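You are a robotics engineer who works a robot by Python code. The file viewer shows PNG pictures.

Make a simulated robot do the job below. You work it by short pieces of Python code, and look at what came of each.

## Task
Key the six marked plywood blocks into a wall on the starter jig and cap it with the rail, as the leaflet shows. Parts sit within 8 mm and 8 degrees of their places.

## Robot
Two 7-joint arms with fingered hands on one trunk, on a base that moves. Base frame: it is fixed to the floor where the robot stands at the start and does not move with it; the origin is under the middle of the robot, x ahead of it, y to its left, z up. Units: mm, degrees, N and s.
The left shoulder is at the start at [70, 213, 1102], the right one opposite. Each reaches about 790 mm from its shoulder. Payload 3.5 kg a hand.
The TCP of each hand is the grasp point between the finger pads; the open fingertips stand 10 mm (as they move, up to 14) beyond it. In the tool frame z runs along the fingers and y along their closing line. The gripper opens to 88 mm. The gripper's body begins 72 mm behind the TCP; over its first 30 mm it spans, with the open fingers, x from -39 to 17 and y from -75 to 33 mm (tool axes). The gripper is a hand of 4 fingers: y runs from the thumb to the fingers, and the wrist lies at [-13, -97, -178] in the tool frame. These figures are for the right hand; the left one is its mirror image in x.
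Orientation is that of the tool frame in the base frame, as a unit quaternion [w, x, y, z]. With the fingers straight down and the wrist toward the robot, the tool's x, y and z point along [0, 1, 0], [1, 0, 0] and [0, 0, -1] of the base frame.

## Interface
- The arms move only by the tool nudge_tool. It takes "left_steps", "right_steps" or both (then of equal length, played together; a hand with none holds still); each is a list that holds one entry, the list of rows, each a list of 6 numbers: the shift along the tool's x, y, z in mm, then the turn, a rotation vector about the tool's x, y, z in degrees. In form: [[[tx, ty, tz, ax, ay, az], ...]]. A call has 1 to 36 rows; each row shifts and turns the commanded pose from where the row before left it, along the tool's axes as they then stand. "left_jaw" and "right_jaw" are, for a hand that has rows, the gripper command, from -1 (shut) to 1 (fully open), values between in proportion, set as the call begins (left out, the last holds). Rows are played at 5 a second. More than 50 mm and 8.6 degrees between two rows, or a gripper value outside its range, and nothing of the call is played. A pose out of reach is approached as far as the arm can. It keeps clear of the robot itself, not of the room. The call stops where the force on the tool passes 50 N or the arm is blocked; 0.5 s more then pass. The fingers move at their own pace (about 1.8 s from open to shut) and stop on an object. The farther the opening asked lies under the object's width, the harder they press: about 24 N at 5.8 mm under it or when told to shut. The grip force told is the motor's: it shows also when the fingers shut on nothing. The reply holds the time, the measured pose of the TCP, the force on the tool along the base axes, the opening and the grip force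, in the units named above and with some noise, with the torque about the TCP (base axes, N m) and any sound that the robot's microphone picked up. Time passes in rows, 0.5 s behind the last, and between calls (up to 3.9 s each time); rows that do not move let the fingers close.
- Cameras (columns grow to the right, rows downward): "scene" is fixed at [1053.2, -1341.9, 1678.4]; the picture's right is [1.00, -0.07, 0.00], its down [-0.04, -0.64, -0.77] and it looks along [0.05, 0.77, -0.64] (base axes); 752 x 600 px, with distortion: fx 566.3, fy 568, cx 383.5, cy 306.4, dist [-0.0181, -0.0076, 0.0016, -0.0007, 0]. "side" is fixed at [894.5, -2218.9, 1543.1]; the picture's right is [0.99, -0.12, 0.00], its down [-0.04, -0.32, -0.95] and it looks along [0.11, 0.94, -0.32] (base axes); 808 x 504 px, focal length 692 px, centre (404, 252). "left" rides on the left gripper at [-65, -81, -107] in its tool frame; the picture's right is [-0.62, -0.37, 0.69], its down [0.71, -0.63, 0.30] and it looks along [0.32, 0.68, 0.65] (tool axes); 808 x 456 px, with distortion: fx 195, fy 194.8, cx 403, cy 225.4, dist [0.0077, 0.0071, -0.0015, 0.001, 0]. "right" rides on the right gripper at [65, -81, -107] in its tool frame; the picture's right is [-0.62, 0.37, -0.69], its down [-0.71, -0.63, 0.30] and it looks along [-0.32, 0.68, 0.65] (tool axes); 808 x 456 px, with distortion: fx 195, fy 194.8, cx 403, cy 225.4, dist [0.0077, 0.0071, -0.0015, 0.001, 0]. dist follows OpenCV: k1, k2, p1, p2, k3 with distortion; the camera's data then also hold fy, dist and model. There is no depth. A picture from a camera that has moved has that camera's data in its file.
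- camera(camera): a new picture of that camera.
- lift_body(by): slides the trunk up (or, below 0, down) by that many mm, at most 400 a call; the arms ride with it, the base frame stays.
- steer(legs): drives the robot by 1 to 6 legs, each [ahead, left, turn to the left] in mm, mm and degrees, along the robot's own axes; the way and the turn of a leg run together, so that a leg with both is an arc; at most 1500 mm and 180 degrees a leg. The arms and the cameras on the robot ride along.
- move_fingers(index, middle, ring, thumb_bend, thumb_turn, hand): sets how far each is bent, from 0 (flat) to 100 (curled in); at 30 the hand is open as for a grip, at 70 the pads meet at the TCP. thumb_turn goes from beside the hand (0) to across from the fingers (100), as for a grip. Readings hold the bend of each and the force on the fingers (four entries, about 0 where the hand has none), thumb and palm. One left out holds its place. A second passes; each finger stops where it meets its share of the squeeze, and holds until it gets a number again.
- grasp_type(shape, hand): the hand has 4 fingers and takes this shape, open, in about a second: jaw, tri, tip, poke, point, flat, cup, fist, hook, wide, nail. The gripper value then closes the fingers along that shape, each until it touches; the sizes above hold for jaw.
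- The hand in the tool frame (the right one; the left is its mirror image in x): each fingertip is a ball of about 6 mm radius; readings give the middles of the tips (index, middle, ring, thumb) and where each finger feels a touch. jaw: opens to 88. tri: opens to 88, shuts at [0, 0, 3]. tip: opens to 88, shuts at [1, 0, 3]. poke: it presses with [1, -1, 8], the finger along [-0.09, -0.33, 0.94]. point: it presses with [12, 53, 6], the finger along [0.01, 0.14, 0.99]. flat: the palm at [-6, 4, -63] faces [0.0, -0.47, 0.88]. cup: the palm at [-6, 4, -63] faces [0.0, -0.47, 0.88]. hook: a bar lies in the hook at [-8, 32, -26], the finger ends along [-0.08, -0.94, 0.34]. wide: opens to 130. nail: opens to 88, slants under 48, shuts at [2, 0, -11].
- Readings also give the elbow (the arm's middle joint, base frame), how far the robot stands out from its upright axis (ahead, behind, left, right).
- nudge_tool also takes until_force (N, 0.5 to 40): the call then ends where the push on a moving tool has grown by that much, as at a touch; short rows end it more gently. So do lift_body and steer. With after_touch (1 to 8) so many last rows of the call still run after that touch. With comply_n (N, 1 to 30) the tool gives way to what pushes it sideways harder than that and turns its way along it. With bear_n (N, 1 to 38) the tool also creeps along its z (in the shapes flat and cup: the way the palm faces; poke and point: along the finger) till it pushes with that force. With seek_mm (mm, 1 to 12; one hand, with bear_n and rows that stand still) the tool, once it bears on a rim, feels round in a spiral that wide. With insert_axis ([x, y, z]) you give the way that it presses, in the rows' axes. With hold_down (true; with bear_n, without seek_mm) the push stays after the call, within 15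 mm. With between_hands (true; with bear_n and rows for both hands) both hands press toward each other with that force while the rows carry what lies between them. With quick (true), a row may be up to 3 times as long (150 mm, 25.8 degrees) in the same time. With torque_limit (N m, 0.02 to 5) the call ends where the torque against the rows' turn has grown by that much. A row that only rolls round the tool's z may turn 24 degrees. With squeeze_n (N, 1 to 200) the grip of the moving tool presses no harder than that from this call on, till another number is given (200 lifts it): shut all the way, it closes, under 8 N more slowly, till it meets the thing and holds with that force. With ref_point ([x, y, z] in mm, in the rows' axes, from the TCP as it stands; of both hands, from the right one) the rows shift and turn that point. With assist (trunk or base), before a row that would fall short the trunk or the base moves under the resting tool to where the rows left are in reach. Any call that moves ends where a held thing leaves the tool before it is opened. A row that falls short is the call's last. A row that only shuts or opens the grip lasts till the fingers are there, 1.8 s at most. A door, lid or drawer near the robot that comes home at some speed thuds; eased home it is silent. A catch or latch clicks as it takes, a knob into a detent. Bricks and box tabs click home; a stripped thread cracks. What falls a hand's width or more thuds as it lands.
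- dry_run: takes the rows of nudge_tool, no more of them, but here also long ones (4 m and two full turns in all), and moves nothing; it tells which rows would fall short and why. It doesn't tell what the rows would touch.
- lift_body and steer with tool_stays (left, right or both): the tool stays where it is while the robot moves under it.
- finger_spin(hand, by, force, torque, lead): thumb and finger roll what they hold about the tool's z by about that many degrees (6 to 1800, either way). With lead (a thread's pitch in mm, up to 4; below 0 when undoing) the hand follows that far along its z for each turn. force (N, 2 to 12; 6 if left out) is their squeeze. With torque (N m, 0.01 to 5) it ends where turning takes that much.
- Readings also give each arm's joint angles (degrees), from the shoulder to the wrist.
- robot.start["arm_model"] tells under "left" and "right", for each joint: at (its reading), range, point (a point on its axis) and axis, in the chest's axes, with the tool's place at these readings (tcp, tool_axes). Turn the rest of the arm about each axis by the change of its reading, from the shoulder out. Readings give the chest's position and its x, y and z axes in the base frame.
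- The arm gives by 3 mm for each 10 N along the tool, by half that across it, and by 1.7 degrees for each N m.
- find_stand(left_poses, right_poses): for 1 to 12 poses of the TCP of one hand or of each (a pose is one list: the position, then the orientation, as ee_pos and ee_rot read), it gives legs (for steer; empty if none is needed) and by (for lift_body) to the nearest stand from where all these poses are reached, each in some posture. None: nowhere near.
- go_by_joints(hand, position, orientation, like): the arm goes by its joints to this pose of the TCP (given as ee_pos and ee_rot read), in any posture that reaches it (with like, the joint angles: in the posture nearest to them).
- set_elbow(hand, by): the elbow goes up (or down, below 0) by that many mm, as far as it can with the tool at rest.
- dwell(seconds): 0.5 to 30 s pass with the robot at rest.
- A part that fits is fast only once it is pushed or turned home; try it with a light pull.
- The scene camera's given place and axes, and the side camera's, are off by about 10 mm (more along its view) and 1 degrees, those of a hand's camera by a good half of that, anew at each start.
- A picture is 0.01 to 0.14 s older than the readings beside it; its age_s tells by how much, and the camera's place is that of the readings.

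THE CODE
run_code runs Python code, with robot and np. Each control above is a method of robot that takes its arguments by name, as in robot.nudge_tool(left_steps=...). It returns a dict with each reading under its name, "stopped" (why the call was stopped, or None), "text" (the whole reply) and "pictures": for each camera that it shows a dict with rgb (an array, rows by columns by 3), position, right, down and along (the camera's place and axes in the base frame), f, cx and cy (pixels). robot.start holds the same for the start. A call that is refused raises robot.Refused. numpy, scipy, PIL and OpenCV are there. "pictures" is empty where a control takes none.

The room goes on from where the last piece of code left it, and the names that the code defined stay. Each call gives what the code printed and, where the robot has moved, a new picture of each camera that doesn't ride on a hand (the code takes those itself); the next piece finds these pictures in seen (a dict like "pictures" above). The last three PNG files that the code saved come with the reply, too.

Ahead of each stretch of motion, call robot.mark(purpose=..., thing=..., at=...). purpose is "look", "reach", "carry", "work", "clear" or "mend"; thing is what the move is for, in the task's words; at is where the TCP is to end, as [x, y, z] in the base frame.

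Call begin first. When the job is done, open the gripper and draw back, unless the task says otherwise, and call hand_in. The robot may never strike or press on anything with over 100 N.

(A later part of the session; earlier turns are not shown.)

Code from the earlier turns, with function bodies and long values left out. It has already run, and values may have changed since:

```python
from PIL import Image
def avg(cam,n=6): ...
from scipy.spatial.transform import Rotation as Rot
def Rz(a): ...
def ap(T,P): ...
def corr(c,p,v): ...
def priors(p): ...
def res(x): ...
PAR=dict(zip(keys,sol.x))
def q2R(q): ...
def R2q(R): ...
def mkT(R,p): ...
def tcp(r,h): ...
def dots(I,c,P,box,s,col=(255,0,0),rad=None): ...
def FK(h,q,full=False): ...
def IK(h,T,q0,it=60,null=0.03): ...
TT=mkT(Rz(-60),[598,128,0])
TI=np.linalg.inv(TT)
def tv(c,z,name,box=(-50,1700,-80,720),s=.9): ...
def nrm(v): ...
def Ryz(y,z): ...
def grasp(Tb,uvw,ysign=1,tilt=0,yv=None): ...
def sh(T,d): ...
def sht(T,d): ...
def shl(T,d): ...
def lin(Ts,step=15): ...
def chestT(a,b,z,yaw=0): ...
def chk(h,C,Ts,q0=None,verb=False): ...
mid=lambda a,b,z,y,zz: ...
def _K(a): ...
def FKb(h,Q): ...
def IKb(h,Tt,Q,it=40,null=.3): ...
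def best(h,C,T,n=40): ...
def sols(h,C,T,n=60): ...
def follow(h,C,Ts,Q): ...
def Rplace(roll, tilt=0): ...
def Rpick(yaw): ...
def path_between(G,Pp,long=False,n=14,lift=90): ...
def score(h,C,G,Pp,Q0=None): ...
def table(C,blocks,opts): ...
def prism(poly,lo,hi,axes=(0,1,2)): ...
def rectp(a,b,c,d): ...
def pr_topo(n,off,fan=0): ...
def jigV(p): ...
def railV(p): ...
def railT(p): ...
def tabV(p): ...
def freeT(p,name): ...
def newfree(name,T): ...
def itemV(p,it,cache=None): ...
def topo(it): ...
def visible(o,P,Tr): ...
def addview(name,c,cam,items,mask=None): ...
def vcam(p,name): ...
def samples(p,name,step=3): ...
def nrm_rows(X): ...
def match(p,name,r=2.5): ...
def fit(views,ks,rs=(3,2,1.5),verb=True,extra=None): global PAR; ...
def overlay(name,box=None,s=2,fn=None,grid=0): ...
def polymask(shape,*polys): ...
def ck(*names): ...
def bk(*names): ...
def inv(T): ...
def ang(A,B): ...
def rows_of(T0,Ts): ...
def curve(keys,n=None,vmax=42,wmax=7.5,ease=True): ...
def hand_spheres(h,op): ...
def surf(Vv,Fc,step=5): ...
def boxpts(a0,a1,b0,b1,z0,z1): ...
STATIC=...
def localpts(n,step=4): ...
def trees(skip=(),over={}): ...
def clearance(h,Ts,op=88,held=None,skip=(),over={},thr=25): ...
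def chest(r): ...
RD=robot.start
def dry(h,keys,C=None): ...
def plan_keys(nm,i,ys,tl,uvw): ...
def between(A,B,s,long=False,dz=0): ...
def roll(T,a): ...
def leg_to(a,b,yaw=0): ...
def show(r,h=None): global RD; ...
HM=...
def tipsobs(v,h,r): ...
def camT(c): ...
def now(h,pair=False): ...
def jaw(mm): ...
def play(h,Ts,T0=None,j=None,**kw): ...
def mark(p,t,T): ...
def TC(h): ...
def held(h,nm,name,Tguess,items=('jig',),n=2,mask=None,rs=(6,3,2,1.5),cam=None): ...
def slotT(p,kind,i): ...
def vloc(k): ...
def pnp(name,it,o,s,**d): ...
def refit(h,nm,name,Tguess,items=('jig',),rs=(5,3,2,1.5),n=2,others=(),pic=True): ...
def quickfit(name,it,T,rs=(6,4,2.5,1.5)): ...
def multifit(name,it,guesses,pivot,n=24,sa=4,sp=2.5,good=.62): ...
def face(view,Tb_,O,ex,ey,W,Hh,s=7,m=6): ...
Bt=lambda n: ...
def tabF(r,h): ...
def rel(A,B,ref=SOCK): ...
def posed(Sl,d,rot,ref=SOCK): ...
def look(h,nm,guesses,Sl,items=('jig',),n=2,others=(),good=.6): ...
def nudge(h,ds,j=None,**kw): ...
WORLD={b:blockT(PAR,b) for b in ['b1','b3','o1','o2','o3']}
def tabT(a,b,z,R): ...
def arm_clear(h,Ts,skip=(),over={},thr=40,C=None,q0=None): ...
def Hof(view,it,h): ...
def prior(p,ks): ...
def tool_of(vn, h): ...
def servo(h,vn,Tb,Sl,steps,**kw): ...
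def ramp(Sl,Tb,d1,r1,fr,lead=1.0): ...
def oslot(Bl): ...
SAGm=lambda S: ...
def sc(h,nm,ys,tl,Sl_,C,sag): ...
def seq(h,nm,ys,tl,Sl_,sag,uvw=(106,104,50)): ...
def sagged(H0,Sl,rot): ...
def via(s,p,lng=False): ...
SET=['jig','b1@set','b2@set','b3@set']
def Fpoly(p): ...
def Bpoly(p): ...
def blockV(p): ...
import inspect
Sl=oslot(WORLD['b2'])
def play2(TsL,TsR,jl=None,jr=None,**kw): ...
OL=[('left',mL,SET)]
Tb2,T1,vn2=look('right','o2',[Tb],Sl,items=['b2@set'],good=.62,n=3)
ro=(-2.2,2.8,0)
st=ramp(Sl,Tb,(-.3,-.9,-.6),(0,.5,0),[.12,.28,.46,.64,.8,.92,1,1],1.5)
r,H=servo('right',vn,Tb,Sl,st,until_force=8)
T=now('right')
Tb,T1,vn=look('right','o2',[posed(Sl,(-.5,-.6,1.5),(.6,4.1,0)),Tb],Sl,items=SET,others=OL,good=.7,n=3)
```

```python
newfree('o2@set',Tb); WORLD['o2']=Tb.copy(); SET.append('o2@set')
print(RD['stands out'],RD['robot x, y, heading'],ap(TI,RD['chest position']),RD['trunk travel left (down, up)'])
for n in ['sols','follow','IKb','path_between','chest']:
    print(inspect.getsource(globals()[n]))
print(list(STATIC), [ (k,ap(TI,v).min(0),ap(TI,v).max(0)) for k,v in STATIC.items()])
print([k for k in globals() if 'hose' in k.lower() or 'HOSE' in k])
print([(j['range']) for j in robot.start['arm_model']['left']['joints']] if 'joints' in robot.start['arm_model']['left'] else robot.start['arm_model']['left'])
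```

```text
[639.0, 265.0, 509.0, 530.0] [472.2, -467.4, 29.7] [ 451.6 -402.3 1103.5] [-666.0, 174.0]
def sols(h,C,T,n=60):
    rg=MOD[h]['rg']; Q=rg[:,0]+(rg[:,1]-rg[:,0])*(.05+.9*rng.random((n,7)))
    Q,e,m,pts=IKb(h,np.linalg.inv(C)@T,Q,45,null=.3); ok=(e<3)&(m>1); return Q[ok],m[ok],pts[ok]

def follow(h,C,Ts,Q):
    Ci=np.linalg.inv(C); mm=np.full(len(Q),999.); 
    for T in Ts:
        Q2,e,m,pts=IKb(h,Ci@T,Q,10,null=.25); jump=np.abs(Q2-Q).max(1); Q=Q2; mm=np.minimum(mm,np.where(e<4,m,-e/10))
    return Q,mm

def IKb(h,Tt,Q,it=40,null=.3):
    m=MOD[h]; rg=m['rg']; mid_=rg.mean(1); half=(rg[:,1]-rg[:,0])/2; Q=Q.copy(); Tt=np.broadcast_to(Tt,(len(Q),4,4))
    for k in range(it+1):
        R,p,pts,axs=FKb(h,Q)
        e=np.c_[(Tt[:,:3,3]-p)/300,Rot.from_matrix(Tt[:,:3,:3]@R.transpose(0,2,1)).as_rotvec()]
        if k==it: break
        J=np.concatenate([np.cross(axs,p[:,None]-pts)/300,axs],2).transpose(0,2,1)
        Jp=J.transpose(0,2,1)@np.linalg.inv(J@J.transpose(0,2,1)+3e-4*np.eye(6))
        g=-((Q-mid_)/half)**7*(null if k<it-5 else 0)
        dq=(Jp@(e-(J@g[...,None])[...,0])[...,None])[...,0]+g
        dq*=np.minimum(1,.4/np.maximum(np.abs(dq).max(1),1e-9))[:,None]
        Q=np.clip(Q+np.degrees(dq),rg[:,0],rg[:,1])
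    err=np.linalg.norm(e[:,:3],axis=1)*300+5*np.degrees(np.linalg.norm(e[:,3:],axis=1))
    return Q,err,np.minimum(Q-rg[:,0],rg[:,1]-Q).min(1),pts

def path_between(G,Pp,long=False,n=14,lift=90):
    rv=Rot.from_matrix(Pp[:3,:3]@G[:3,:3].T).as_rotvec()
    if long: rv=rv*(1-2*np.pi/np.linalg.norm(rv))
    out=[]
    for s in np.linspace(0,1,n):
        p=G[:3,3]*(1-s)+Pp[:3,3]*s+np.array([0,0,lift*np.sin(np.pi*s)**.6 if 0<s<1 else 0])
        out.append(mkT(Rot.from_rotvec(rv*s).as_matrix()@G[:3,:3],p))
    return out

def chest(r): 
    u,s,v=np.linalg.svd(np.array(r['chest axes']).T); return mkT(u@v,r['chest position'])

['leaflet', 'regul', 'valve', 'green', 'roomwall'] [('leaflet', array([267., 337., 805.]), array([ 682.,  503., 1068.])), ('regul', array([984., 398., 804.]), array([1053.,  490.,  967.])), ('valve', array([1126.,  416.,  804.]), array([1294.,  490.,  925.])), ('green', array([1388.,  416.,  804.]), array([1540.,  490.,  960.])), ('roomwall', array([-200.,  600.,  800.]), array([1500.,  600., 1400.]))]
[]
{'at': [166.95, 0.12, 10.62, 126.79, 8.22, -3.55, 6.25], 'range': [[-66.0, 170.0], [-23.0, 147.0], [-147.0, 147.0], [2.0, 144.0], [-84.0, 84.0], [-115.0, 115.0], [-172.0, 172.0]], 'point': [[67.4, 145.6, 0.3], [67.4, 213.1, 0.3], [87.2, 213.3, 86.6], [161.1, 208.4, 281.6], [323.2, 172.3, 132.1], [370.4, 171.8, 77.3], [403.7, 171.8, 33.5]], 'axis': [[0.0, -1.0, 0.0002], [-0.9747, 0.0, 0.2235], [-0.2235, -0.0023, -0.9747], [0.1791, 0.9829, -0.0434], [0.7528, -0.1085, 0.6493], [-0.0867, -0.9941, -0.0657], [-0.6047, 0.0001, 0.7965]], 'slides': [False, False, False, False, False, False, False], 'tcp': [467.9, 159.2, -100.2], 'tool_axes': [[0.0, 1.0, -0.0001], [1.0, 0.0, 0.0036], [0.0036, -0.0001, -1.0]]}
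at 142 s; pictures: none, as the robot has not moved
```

```python
Sl=oslot(WORLD['b3'])
def Ttab(p,rot=(0,0,0),yaw=0):
    # fingers down, y along +b; rot: tilt (about a, about b), then yaw
    R0=np.array([[-1,0,0],[0,1,0],[0,0,-1.]]); R=Rz(yaw)@Rot.from_rotvec(np.radians(rot)).as_matrix()@R0
    return TT@mkT(R,p)
def best(h,C,Ts,n=30):
    Q=sols(h,C,Ts[0],n)[0]
    if len(Q)==0: return -99
    Q2,mm=follow(h,C,Ts,Q); return round(mm.max())
def dense(keys,k=4):
    out=[keys[0]]
    for A,B in zip(keys[:-1],keys[1:]): out+=[between(A,B,s) for s in np.linspace(0,1,k+1)[1:]]
    return out
res={}
for tl in(35,45):
    G=grasp(WORLD['o3'],(106,104,44),1,tl); Hh=inv(G)@WORLD['o3']; Hs=sagged(Hh,Sl,(-4,-5,0)); Pl=posed(Sl,(0,0,0),(-1,2,0))@inv(Hs)
    res[tl]=dense([shl(G,(0,0,-50)),G,sh(G,(0,0,35))],1)+dense([between(G,Pl,.4,dz=70),sht(between(G,Pl,.8,dz=70),(0,-50,0)),sht(Pl,(10,-40,32)),Pl],3)
ext=dense([Ttab((1072,358,900),(15,0,0)),Ttab((1072,358,815),(15,0,0)),Ttab((1114,358,815),(15,0,0)),Ttab((1080,320,830),(15,0,0),15),Ttab((940,220,850),(15,0,0),35)],2)
plc=[Ttab((655,222,1130),(30,0,0)),Ttab((655,222,1100),(30,0,0))]
for a in(800,900,1000,1100):
  for b in(-400,-330):
    for z in(1050,1130):
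        C=chestT(a,b,z); print(a,b,z,'o3',[best('left',C,res[t]) for t in res],'extR',best('right',C,ext),'extL',best('left',C,ext),'plcR',best('right',C,plc),'plcL',best('left',C,plc))
```

```text
800 -400 1050 o3 [2, 10] extR 36 extL -99 plcR 1 plcL 25
800 -400 1130 o3 [3, 9] extR 23 extL -99 plcR 7 plcL 32
800 -330 1050 o3 [4, 12] extR 34 extL -99 plcR 3 plcL 20
800 -330 1130 o3 [7, 14] extR 38 extL -99 plcR 9 plcL 22
900 -400 1050 o3 [24, 30] extR 39 extL -99 plcR -99 plcL 28
900 -400 1130 o3 [25, 30] extR 31 extL -99 plcR -99 plcL 36
900 -330 1050 o3 [22, 31] extR 36 extL -99 plcR -99 plcL 20
900 -330 1130 o3 [21, 28] extR 40 extL -99 plcR -99 plcL 21
1000 -400 1050 o3 [34, 36] extR 25 extL -99 plcR -99 plcL 29
1000 -400 1130 o3 [30, 37] extR 9 extL -99 plcR -99 plcL 40
1000 -330 1050 o3 [22, 22] extR 35 extL -3 plcR -99 plcL 23
1000 -330 1130 o3 [14, 21] extR 37 extL -1 plcR -99 plcL 28
1100 -400 1050 o3 [24, 30] extR -99 extL -10 plcR -99 plcL 34
1100 -400 1130 o3 [22, 30] extR -99 extL -3 plcR -99 plcL 43
1100 -330 1050 o3 [18, 16] extR 22 extL 12 plcR -99 plcL 24
1100 -330 1130 o3 [15, 21] extR 22 extL 7 plcR -99 plcL 32
at 142 s; pictures: none, as the robot has not moved
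```

```python
TR=now('right'); TL=now('left')
parkR=Ttab((745,105,1030),(15,0,0),22)
print(ang(TR,parkR))
PR=curve([TR,shl(TR,(0,0,-45)),between(shl(TR,(0,0,-85)),parkR,.25),parkR],wmax=8.3); print(len(PR))
clearance('right',PR,60,thr=40); arm_clear('right',PR); print(dry('right',PR)['text'][:100])
ride=lambda T:[sht(T,(x,7*x/450,0)) for x in np.linspace(0,450,16)]
clearance('right',ride(parkR),60,thr=70); clearance('left',ride(TL),58,thr=70)
print(leg_to(900,-395))
```

```text
84.00257958089819
13
   ('hand', 'o2') 0:9(s0) 1:36(s0)
   margins [16, 20, 28, 36, 37, 34, 32, 31, 30, 29, 29, 29, 29] [126.  76.  75. 115.  55.   0. -69.]
every row is in reach
right fingertips at the last pose, as now bent (base frame): [[1081.0, -433.0,
   ('hand', 'o2') 0:54(s15) 1:63(s10)
   ('hand', 'o1') 7:61(s4) 8:51(s5) 9:47(s10) 10:47(s15) 11:48(s16) 12:61(s16)
   ('hand', 'o2') 11:67(s4) 12:52(s4) 13:45(s10) 14:44(s10) 15:44(s16)
[12.816915317558172, -447.2369635973161, 0.3000000000000007]
at 142 s; pictures: scene, side
```

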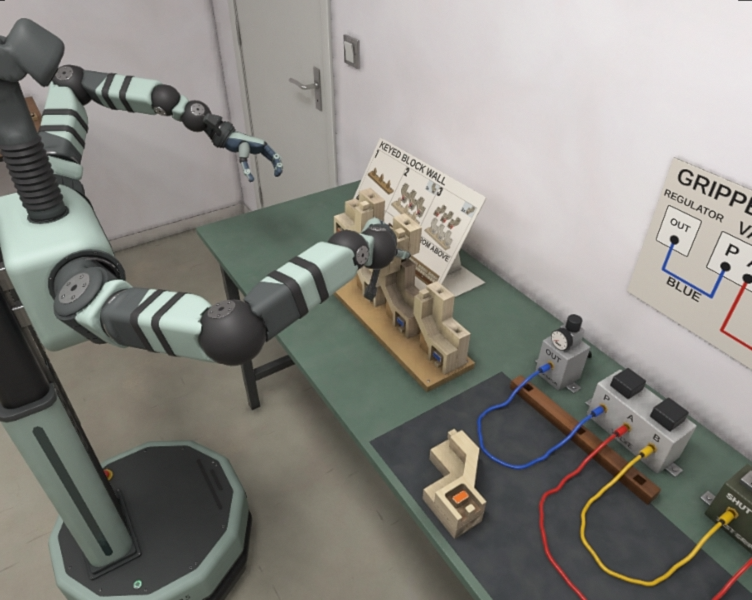

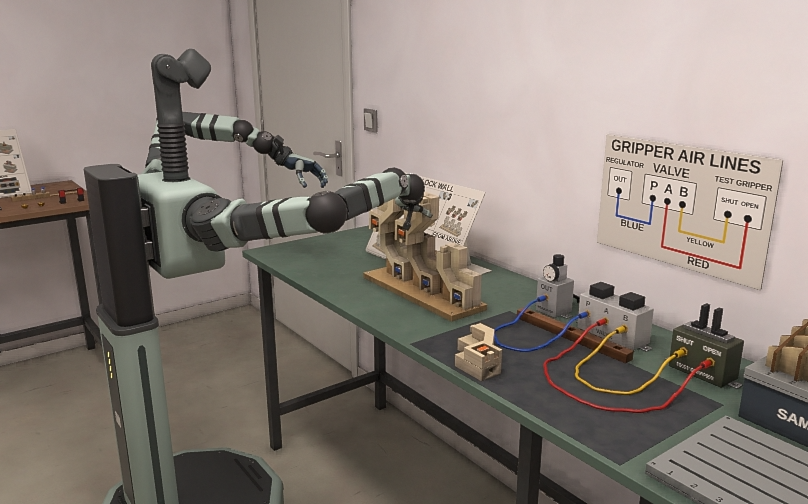

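```python
b1_=sht(shl(TR,(0,0,-45)),(5,0,0))
PR=curve([TR,b1_,between(sht(shl(TR,(0,0,-85)),(5,0,0)),parkR,.25),parkR],wmax=8.3)
mark('clear','second orange block',parkR)
r=play('right',PR,TR)
mark('reach','third orange block',grasp(WORLD['o3'],(106,104,44),1,45))
r=show(robot.steer(legs=[leg_to(900,-398)])); print(ap(TI,r['chest position']),r['robot x, y, heading'])
cl=avg('left',3); cr=avg('right',3)
Image.fromarray(cl['rgb'].astype(np.uint8)).resize((1616,912)).save('a.png'); Image.fromarray(cr['rgb'].astype(np.uint8)).resize((1616,912)).save('b.png')
```

```text
t=144.7 stopped=None
 right: tab [ 747.4  105.9 1026.6] F [0.3, -0.2, 0.5] Tq [-0.01, 0.01, 0.0] w 61.0 gf 0.2 ff [0.1, 0.1, 0.0, 0.1, 0.1, 0.0] q [128  77  73 115  54   0 -70] {"right joints allow a turn about the tool's z of": [250.0, -190.0]}
  off target [ 1.7  0.7 -3.6] 0.35 rows 13
t=147.6 stopped=None
 left: tab [ 785.1  116.2 1085.7] F [0.6, 0.0, 0.2] Tq [0.02, 0.03, 0.03] w 56.9 gf 0.1 ff [0.1, 0.1, 0.0, 0.0, 0.0, 0.0] q [148  52  44 116  24  -9   0]
 right: tab [1194.4  113.3 1026.8] F [0.5, 0.0, 0.2] Tq [-0.03, -0.02, -0.01] w 61.0 gf 0.0 ff [0.0, 0.0, 0.1, 0.0, 0.0, 0.1] q [128  77  73 115  54   0 -70] 
[ 899.3 -396.2 1104.9] [707.7, -851.6, 29.8]
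at 148 s; pictures: scene, side, a.png, b.png
```

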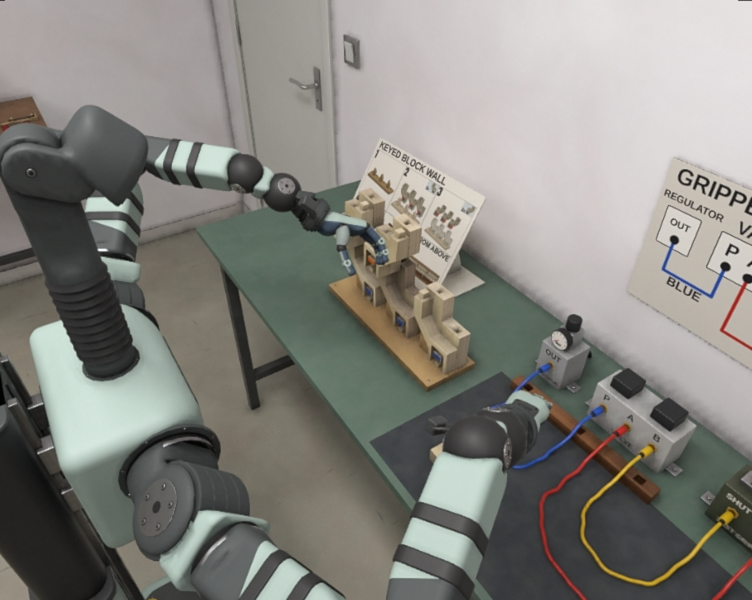

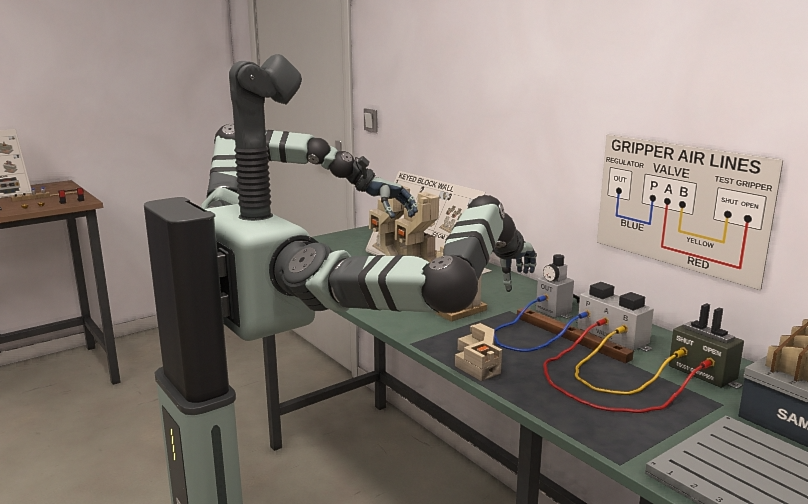

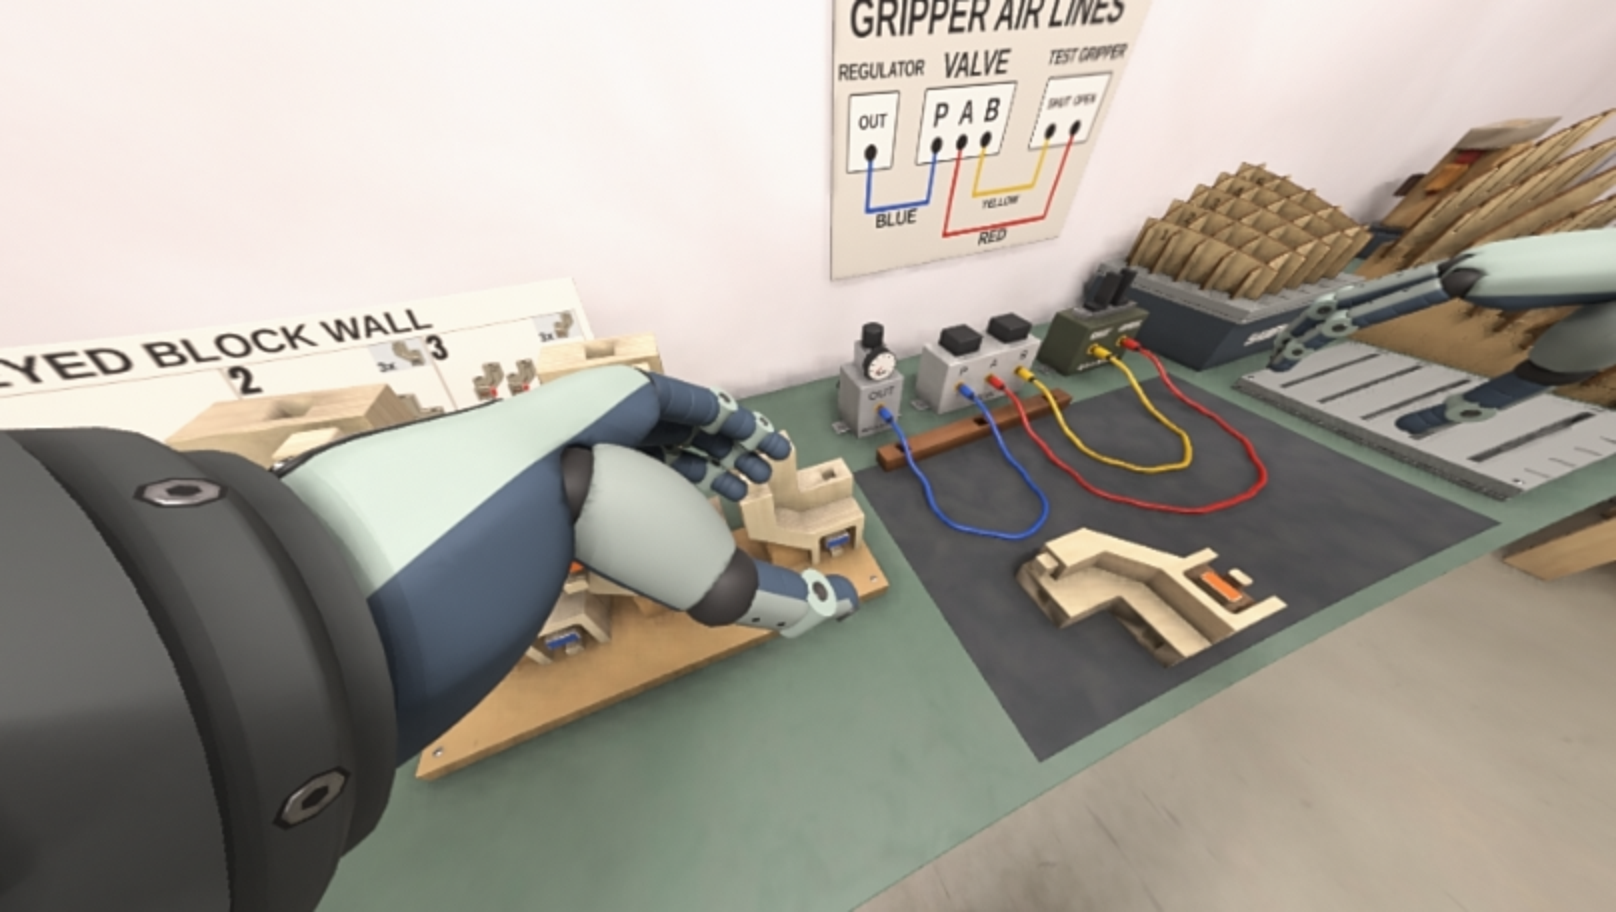

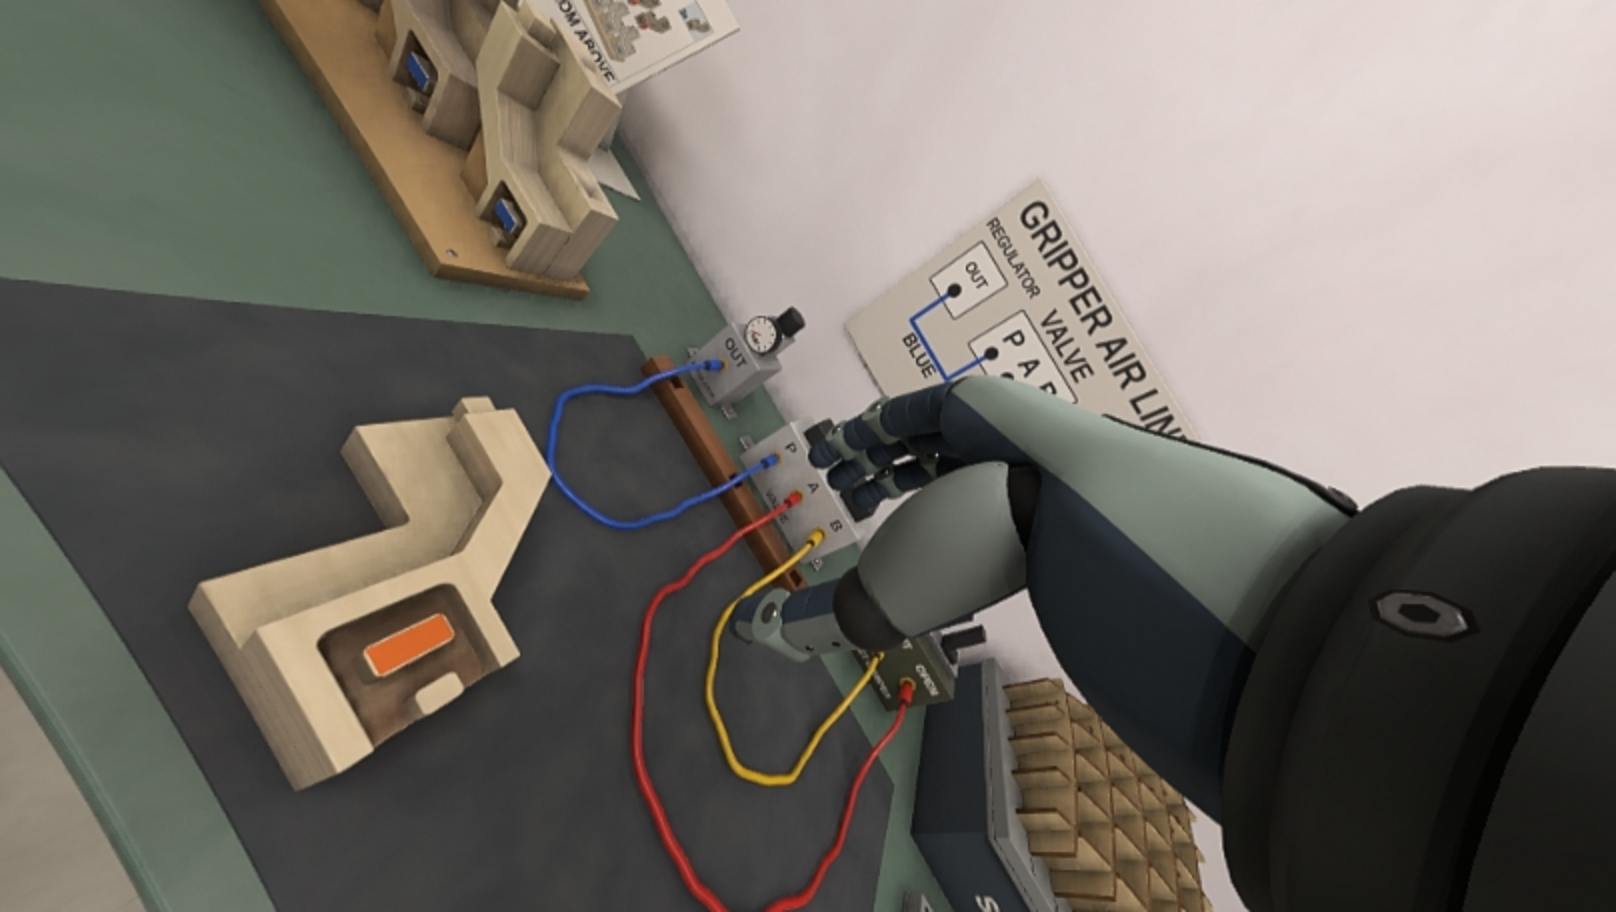

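```python
mL2=HM['left']|polymask((456,808),[(630,160),(700,120),(808,105),(808,200),(700,222),(630,190)])
addview('HL1',avg('left',6),'L0',['jig','b3@set','o2@set','o3@h','rail@h'],mL2)
addview('HR1',avg('right',6),'R0',['jig','b2@set','b3@set','o3@h','rail@h'],HM['right'])
newfree('o3@h',WORLD['o3']); newfree('rail@h',WORLD['rail'])
fit(['HL1','HR1'],ck('o3@h.','HL1:','HR1:'),rs=(5,3,2,1.5))
print(rel(WORLD['o3'],freeT(PAR,'o3@h')))
for v in('HL1','HR1'): print([round(PAR[v+':'+k],2) for k in 'xyzabc'])
overlay('HL1',(380,140,680,360),4,'a.png'); overlay('HR1',(80,0,440,400),3,'b.png')
```

```text
n 1095 rms 0.45 o3@h.x=0.1±0.4, o3@h.y=0.1±0.5, o3@h.z=-0.6±0.6, o3@h.a=-0.1±0.2, o3@h.b=-0.0±0.2, o3@h.c=-0.2±0.1
('d', array([-0.1, -0. , -0.5]), 'rot', array([-0. , -0.1, -0.2]))
[np.float64(-0.01), np.float64(-0.2), np.float64(-0.5), np.float64(-0.06), np.float64(0.11), np.float64(0.1)]
[np.float64(0.59), np.float64(-0.84), np.float64(-0.31), np.float64(-0.09), np.float64(-0.07), np.float64(0.08)]
at 148 s; pictures: a.png, b.png
```

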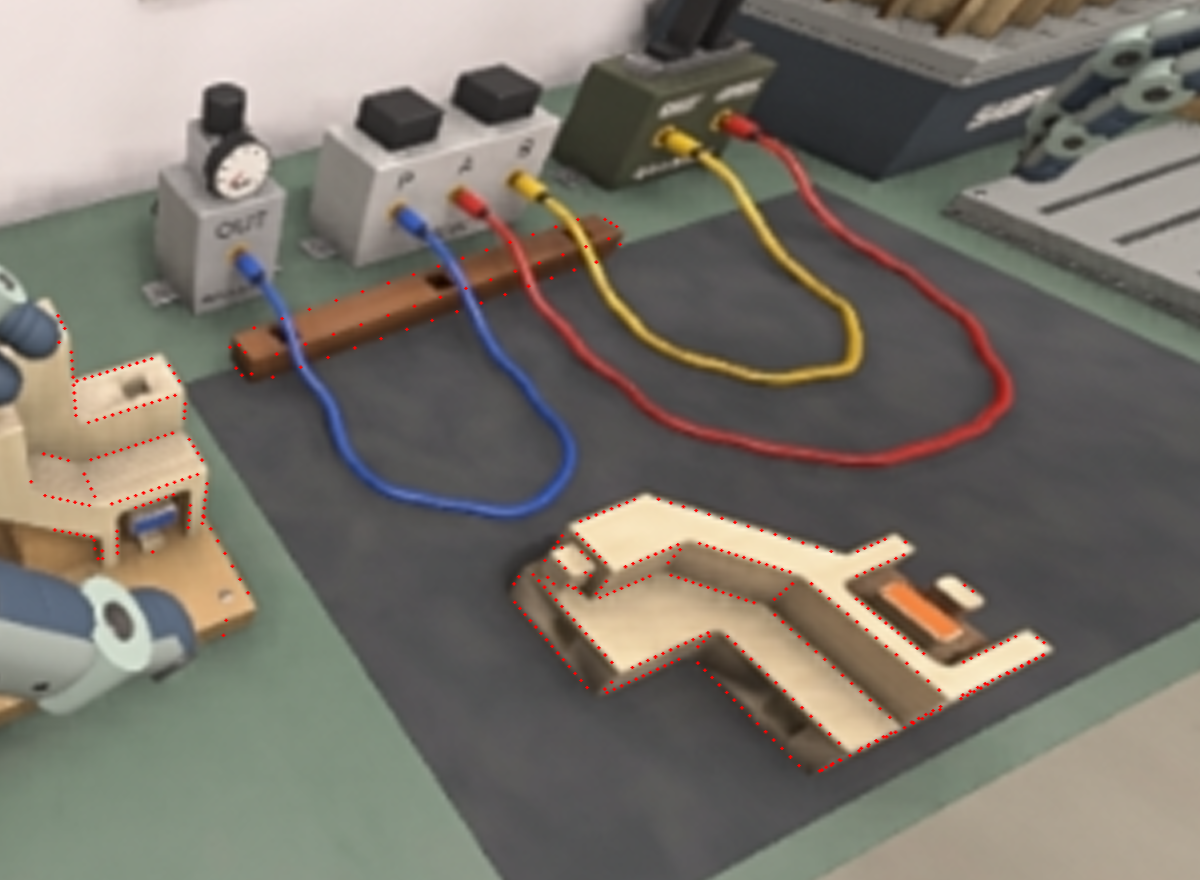

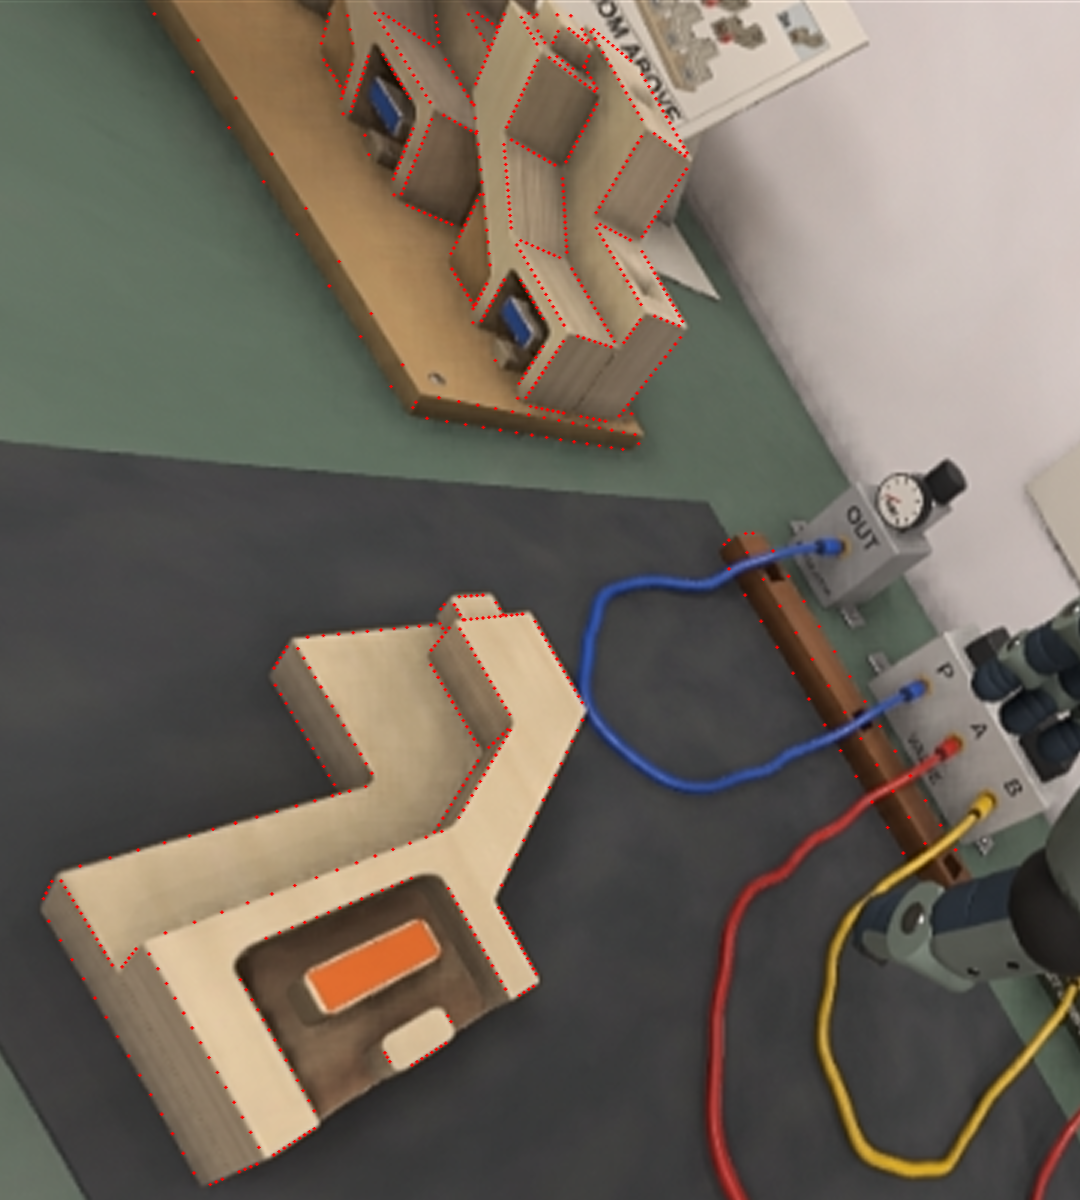

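```python
WORLD['o3'][2,3]=802.2
TL=now('left'); G=grasp(WORLD['o3'],(106,104,43.5),1,38); pre=shl(G,(0,0,-35))
mid=between(TL,shl(G,(0,0,-110)),.45); mid=sht(mid,(10,-20,10))
PL=curve([TL,mid,shl(G,(0,0,-100)),pre],vmax=44); print(len(PL))
clearance('left',PL+[G],57,thr=50); arm_clear('left',PL+[G]); print(dry('left',PL+[G])['text'][:100])
```

```text
10
   ('hand', 'o3') 7:45(s9) 8:20(s9) 9:15(s9) 10:7(s0)
   ('hand', 'table') 10:23(s14)
   margins [25, 25, 25, 26, 31, 37, 32, 26, 23, 21, 17] [102.  -6.  55.  83.  23.  24.  11.]
every row is in reach
left fingertips at the last pose, as now bent (base frame): [[1290.0, -726.0,
at 148 s; pictures: scene, side
```

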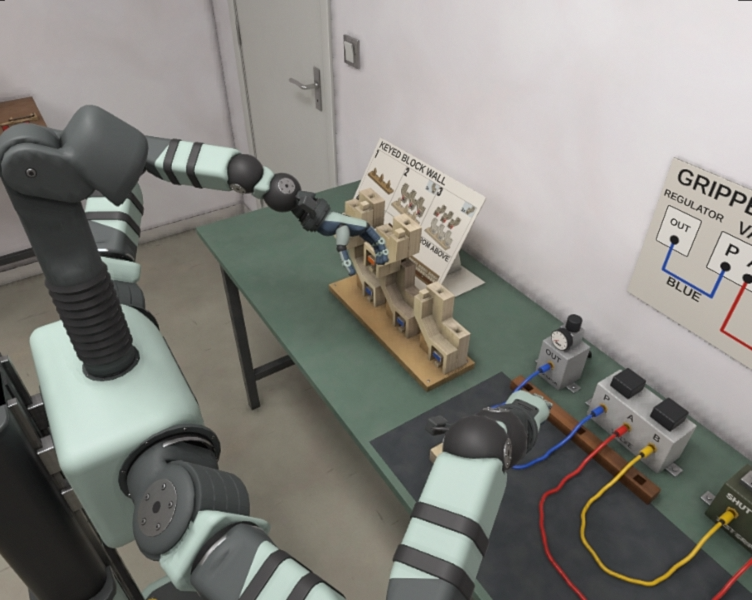

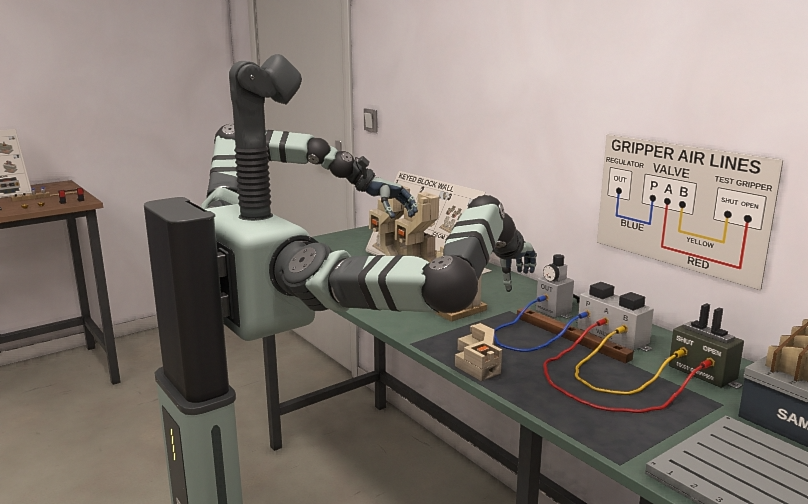

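```python
mark('reach','third orange block',G)
r=play('left',PL,TL)
To,T1,vn=look('left','o3',[WORLD['o3']],WORLD['o3'],items=['jig','rail@h'],good=.55,n=6); vpre=vn
overlay(vn,None,2,'a.png')
```

```text
t=150.7 stopped=None
 left: tab [1059.   138.9  876.4] F [0.7, -0.1, 0.1] Tq [0.0, 0.01, -0.01] w 56.8 gf 0.0 ff [0.0, 0.1, 0.1, 0.1, 0.1, 0.0] q [112  -4  50  91  20  22  18] {"left joints allow a turn about the tool's z of": [100.0, -60.0]}
  off target [-0.8  0.9  0.9] 0.21 rows 10
score 0.9 of 1 [0.9]
L76 to slot ('d', array([ 0.3,  0.6, -0.1]), 'rot', array([ 0.2, -0.2, -0.2])) TCP in part [106.1 126.7  72.2]
at 151 s; pictures: scene, side, a.png
```

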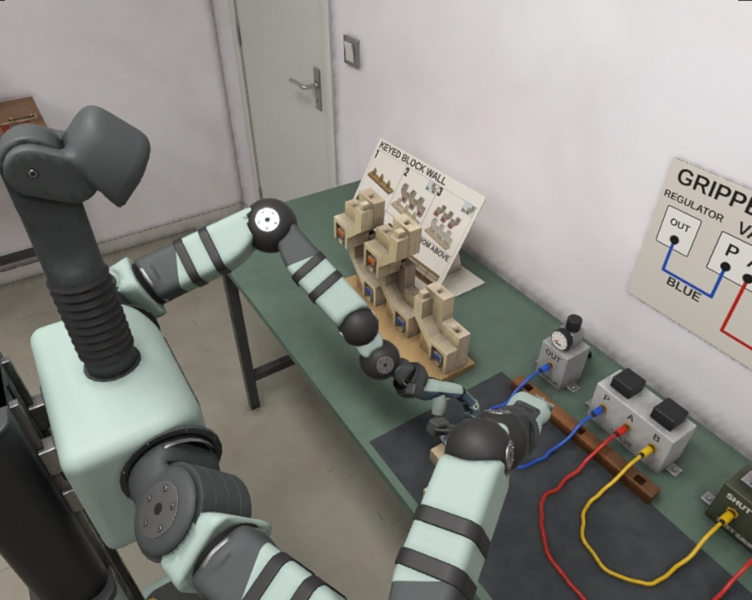

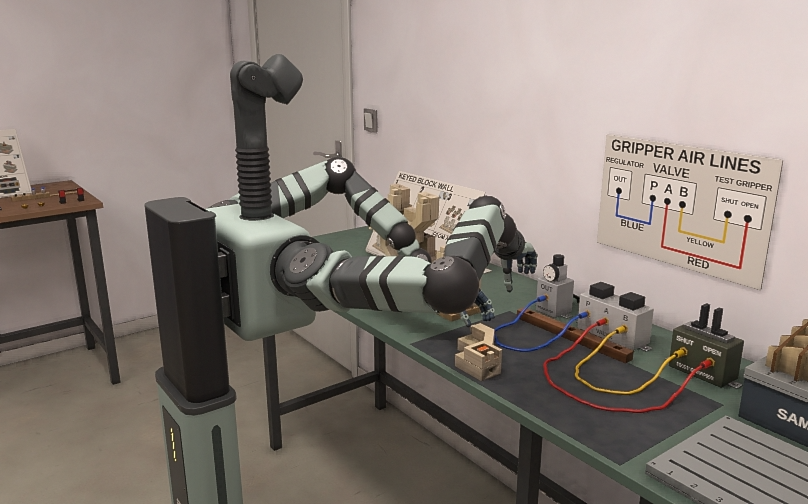

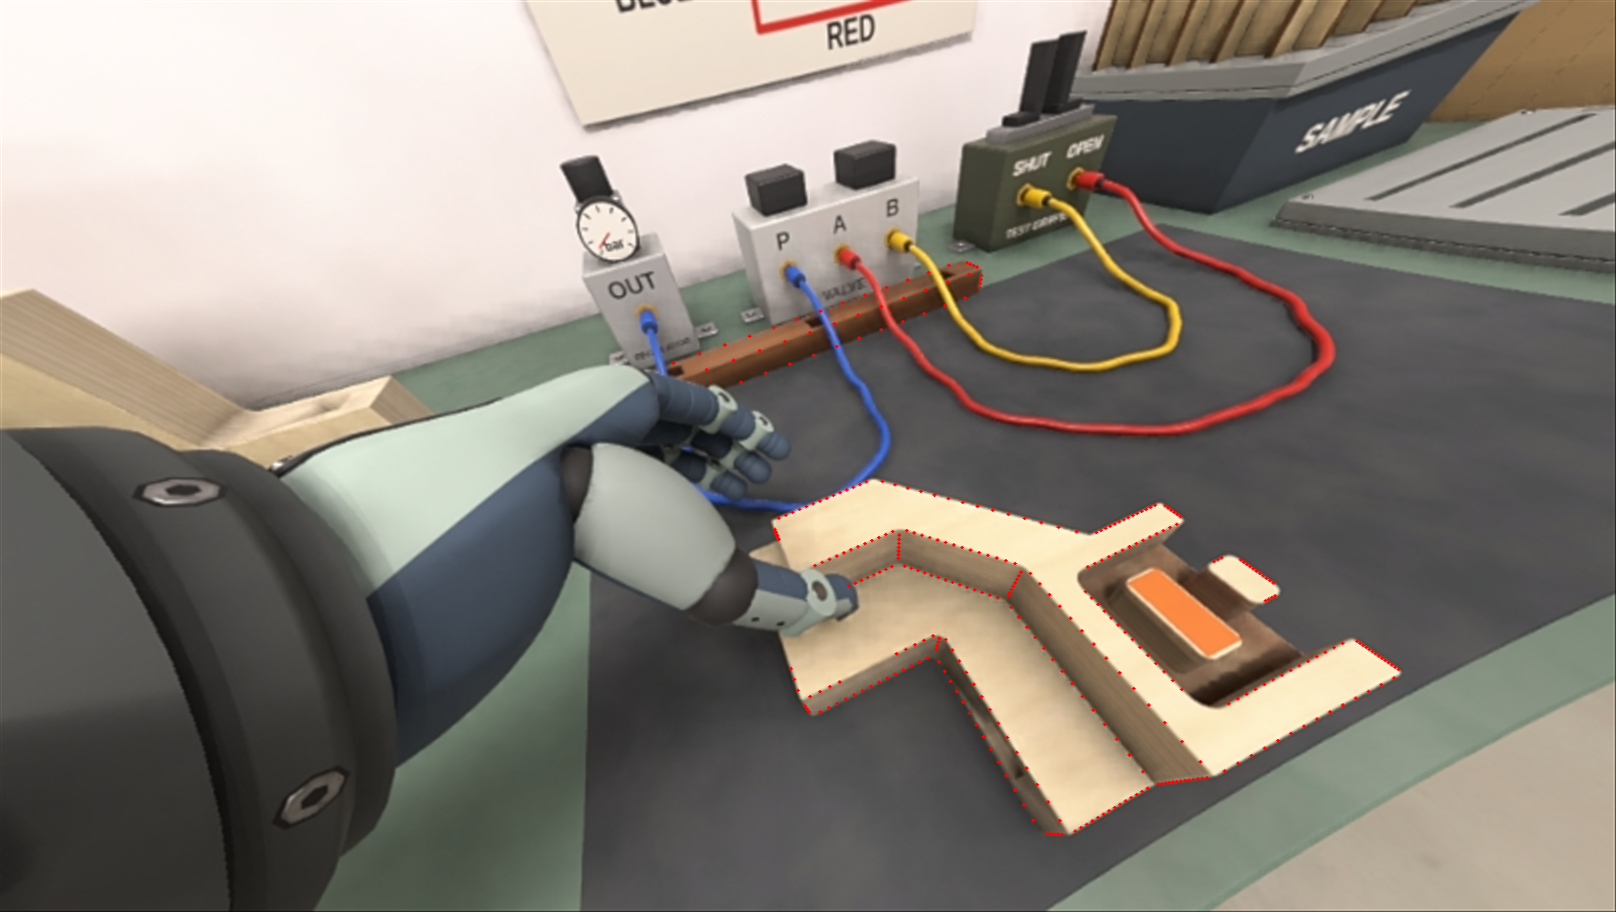

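```python
T0=tool_of(vn,'left'); G=grasp(To,(106,104,43.5),1,38)
r=play('left',[between(T0,G,s) for s in(.4,.8,1)],T0)
r=nudge('left',[(0,0,0)],j=-1)
if r['left_finger forces'][4]<20: r=show(robot.dwell(seconds=.5),'left')
Tb,T1,vn=look('left','o3',[To],To,items=['jig','rail@h'],good=.55,n=4); vgr=vn
H0=inv(tool_of(vn,'left'))@Tb
T0=now('left'); Hs=sagged(H0,Sl,(-1,-5,0))
hov=posed(Sl,(14,-40,32),(-2,3,0))@inv(Hs)
keys=[T0,sh(T0,(0,0,35)),via(.3,(1010,110,950)),via(.78,(915,105,1060)),hov]
P=curve(keys,wmax=7); print(len(P), ap(TI,hov[:3,3]), ang(T0,hov))
clearance('left',P,20,held=('o3',Hs),thr=50); arm_clear('left',P,skip=('o3',)); print(dry('left',P)['text'][:100])
def hand2hand(h,Ts,op,To_,op2,held=None):
    o='left' if h=='right' else 'right'; S=hand_spheres(h,op); S2=hand_spheres(o,op2); C2=ap(To_,S2[:,:3]); out=[]
    for T in Ts:
        C=ap(T,S[:,:3]); rr=S[:,3]
        if held: hp=ap(T@held[1],localpts(held[0],8)); C=np.vstack([C,hp]); rr=np.r_[rr,np.zeros(len(hp))]
        out.append(round((np.linalg.norm(C[:,None]-C2[None],axis=2)-rr[:,None]-S2[None,:,3]).min()))
    print('   to other hand',out)
hand2hand('left',P,20,now('right'),61,('o3',Hs))
```

```text
t=151.7 stopped=None
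 left: tab [1080.1  137.   844.8] F [-0.2, -0.3, 0.7] Tq [0.02, 0.02, 0.0] w 56.8 gf 0.0 ff [0.0, 0.1, 0.0, 0.0, 0.1, 0.0] q [107  -8  49  85  19  23  17] {"left joints allow a turn about the tool's z of": [90.0, -50.0]}
  off target [-0.3 -1.9 -2.2] 0.31 rows 3
t=153.7 stopped=None
 left: tab [1080.6  137.2  844.9] F [-1.3, 0.0, 0.5] Tq [0.0, -0.02, -0.07] w 20.9 gf 24.5 ff [11.9, 6.7, 3.7, 0.0, 22.4, 0.0] q [107  -8  49  85  19  23  17] {'left_mean force': [0.25, 0.22, -0.08], 'left_touch': [[-4.1, 12.6, 3.1], [9.2, 12.3, 3.5], [23.0, 12.4, 0.3], [0.4, -15.1, 2.2]], 'right_mean force': [-0.03, -0.05, 0.0], "left joints allow a turn about the tool's z of": [90.0, -50.0]}
  F,T table (array([-0.1,  0.3, -0.1]), array([ 17.3, -10. , -70. ]))
score 0.87 of 1 [0.87]
L77 to slot ('d', array([ 0.2, -0.6, -0.3]), 'rot', array([0.1, 0.1, 0.3])) TCP in part [105.4 103.6  41.4]
21 [ 883.1  187.5 1088.1] 124.5005056632815
   ('hand', 'table') 0:41(s14)
   ('held', 'table') 0:18 3:48 4:44 5:40 6:40 7:44
   ('held', 'o2') 18:39 19:31 20:29
   ('held', 'b3') 19:34 20:25
   margins [16, 18, 20, 22, 23, 25, 26, 28, 30, 31, 32, 30, 28, 27, 25, 24, 24, 25, 27, 29, 29] [ 141.   22.   51.  101.   22.   -4. -111.]
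every row is in reach
left fingertips at the last pose, as now bent (base frame): [[1209.0, -557.0, 
   to other hand [122, 97, 98, 108, 122, 134, 145, 154, 160, 167, 175, 183, 192, 200, 209, 219, 227, 233, 240, 246, 249]
at 154 s; pictures: scene, side
```

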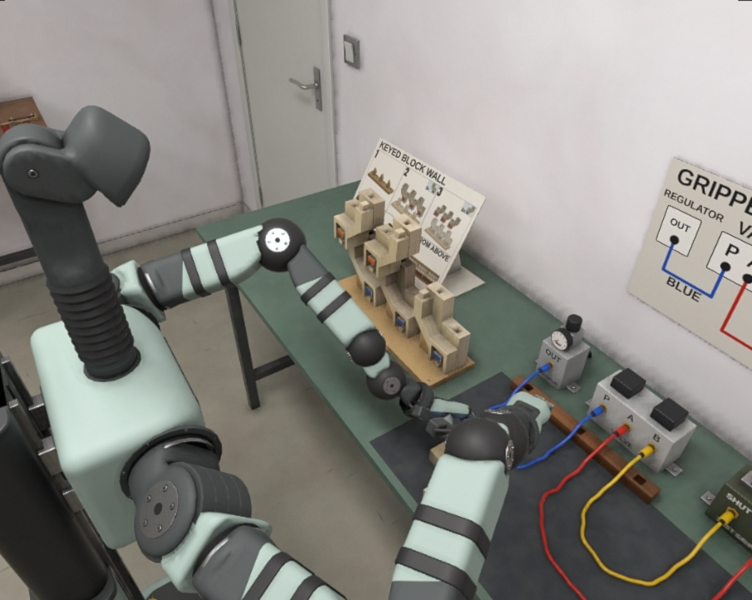

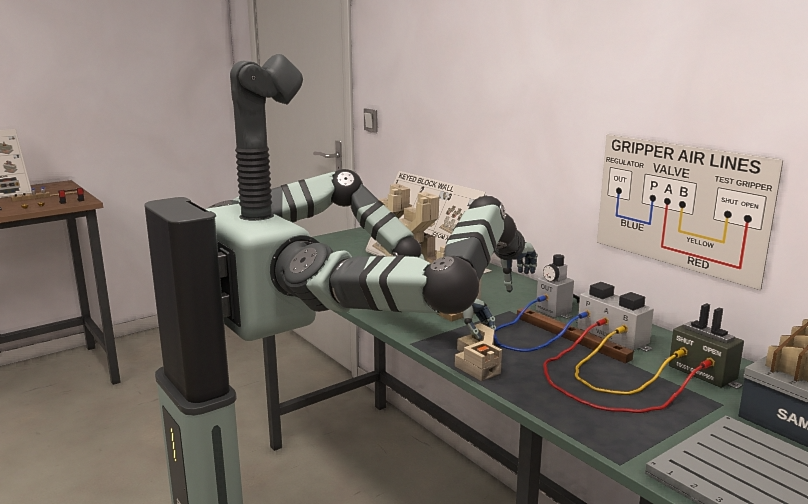

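```python
keys=[T0,sh(T0,(0,0,38)),via(.3,(1012,110,968)),via(.78,(915,105,1065)),hov]
P=curve(keys,wmax=7)
mark('carry','third orange block',Sl@inv(Hs))
r=play('left',P,T0)
Tn=now('left')
Tb,T1,vn=look('left','o3',[Tn@Hs,Tn@H0,Tn@sagged(H0,Sl,(-5,-6,0)),Tn@sagged(H0,Sl,(3,-5,4)),Tn@sagged(H0,Sl,(3,-5,-4))],Sl,items=SET,good=.62)
overlay(vn,None,1.5,'a.png')
c=avg('right',2); Image.fromarray(c['rgb'].astype(np.uint8)).resize((1616,912)).save('b.png')
```

```text
t=158.4 stopped=None
 left: tab [ 881.8  186.9 1089.3] F [0.2, -0.1, -2.5] Tq [-0.19, -0.01, -0.01] w 17.6 gf 24.0 ff [13.7, 6.5, 1.9, 0.1, 21.9, 0.0] q [152   9  29 102  -1  -6 -98] {'left_touch': [[-4.6, 13.7, 3.3], [9.5, 12.0, 4.7], [23.0, 9.3, 0.4], [-1.0, -14.3, 1.5]], "left joints allow a turn about the tool's z of": [70.0, -100.0]}
  off target [-0.1  0.2  2.6] 0.17 rows 21
score 0.63 of 11 [0.63, 0.63, 0.63, 0.63, 0.62]
L78 to slot ('d', array([ 14. , -40. ,  29.9]), 'rot', array([-1. ,  1.4,  2.6])) TCP in part [107.5 106.9  44.5]
at 158 s; pictures: scene, side, a.png, b.png
```

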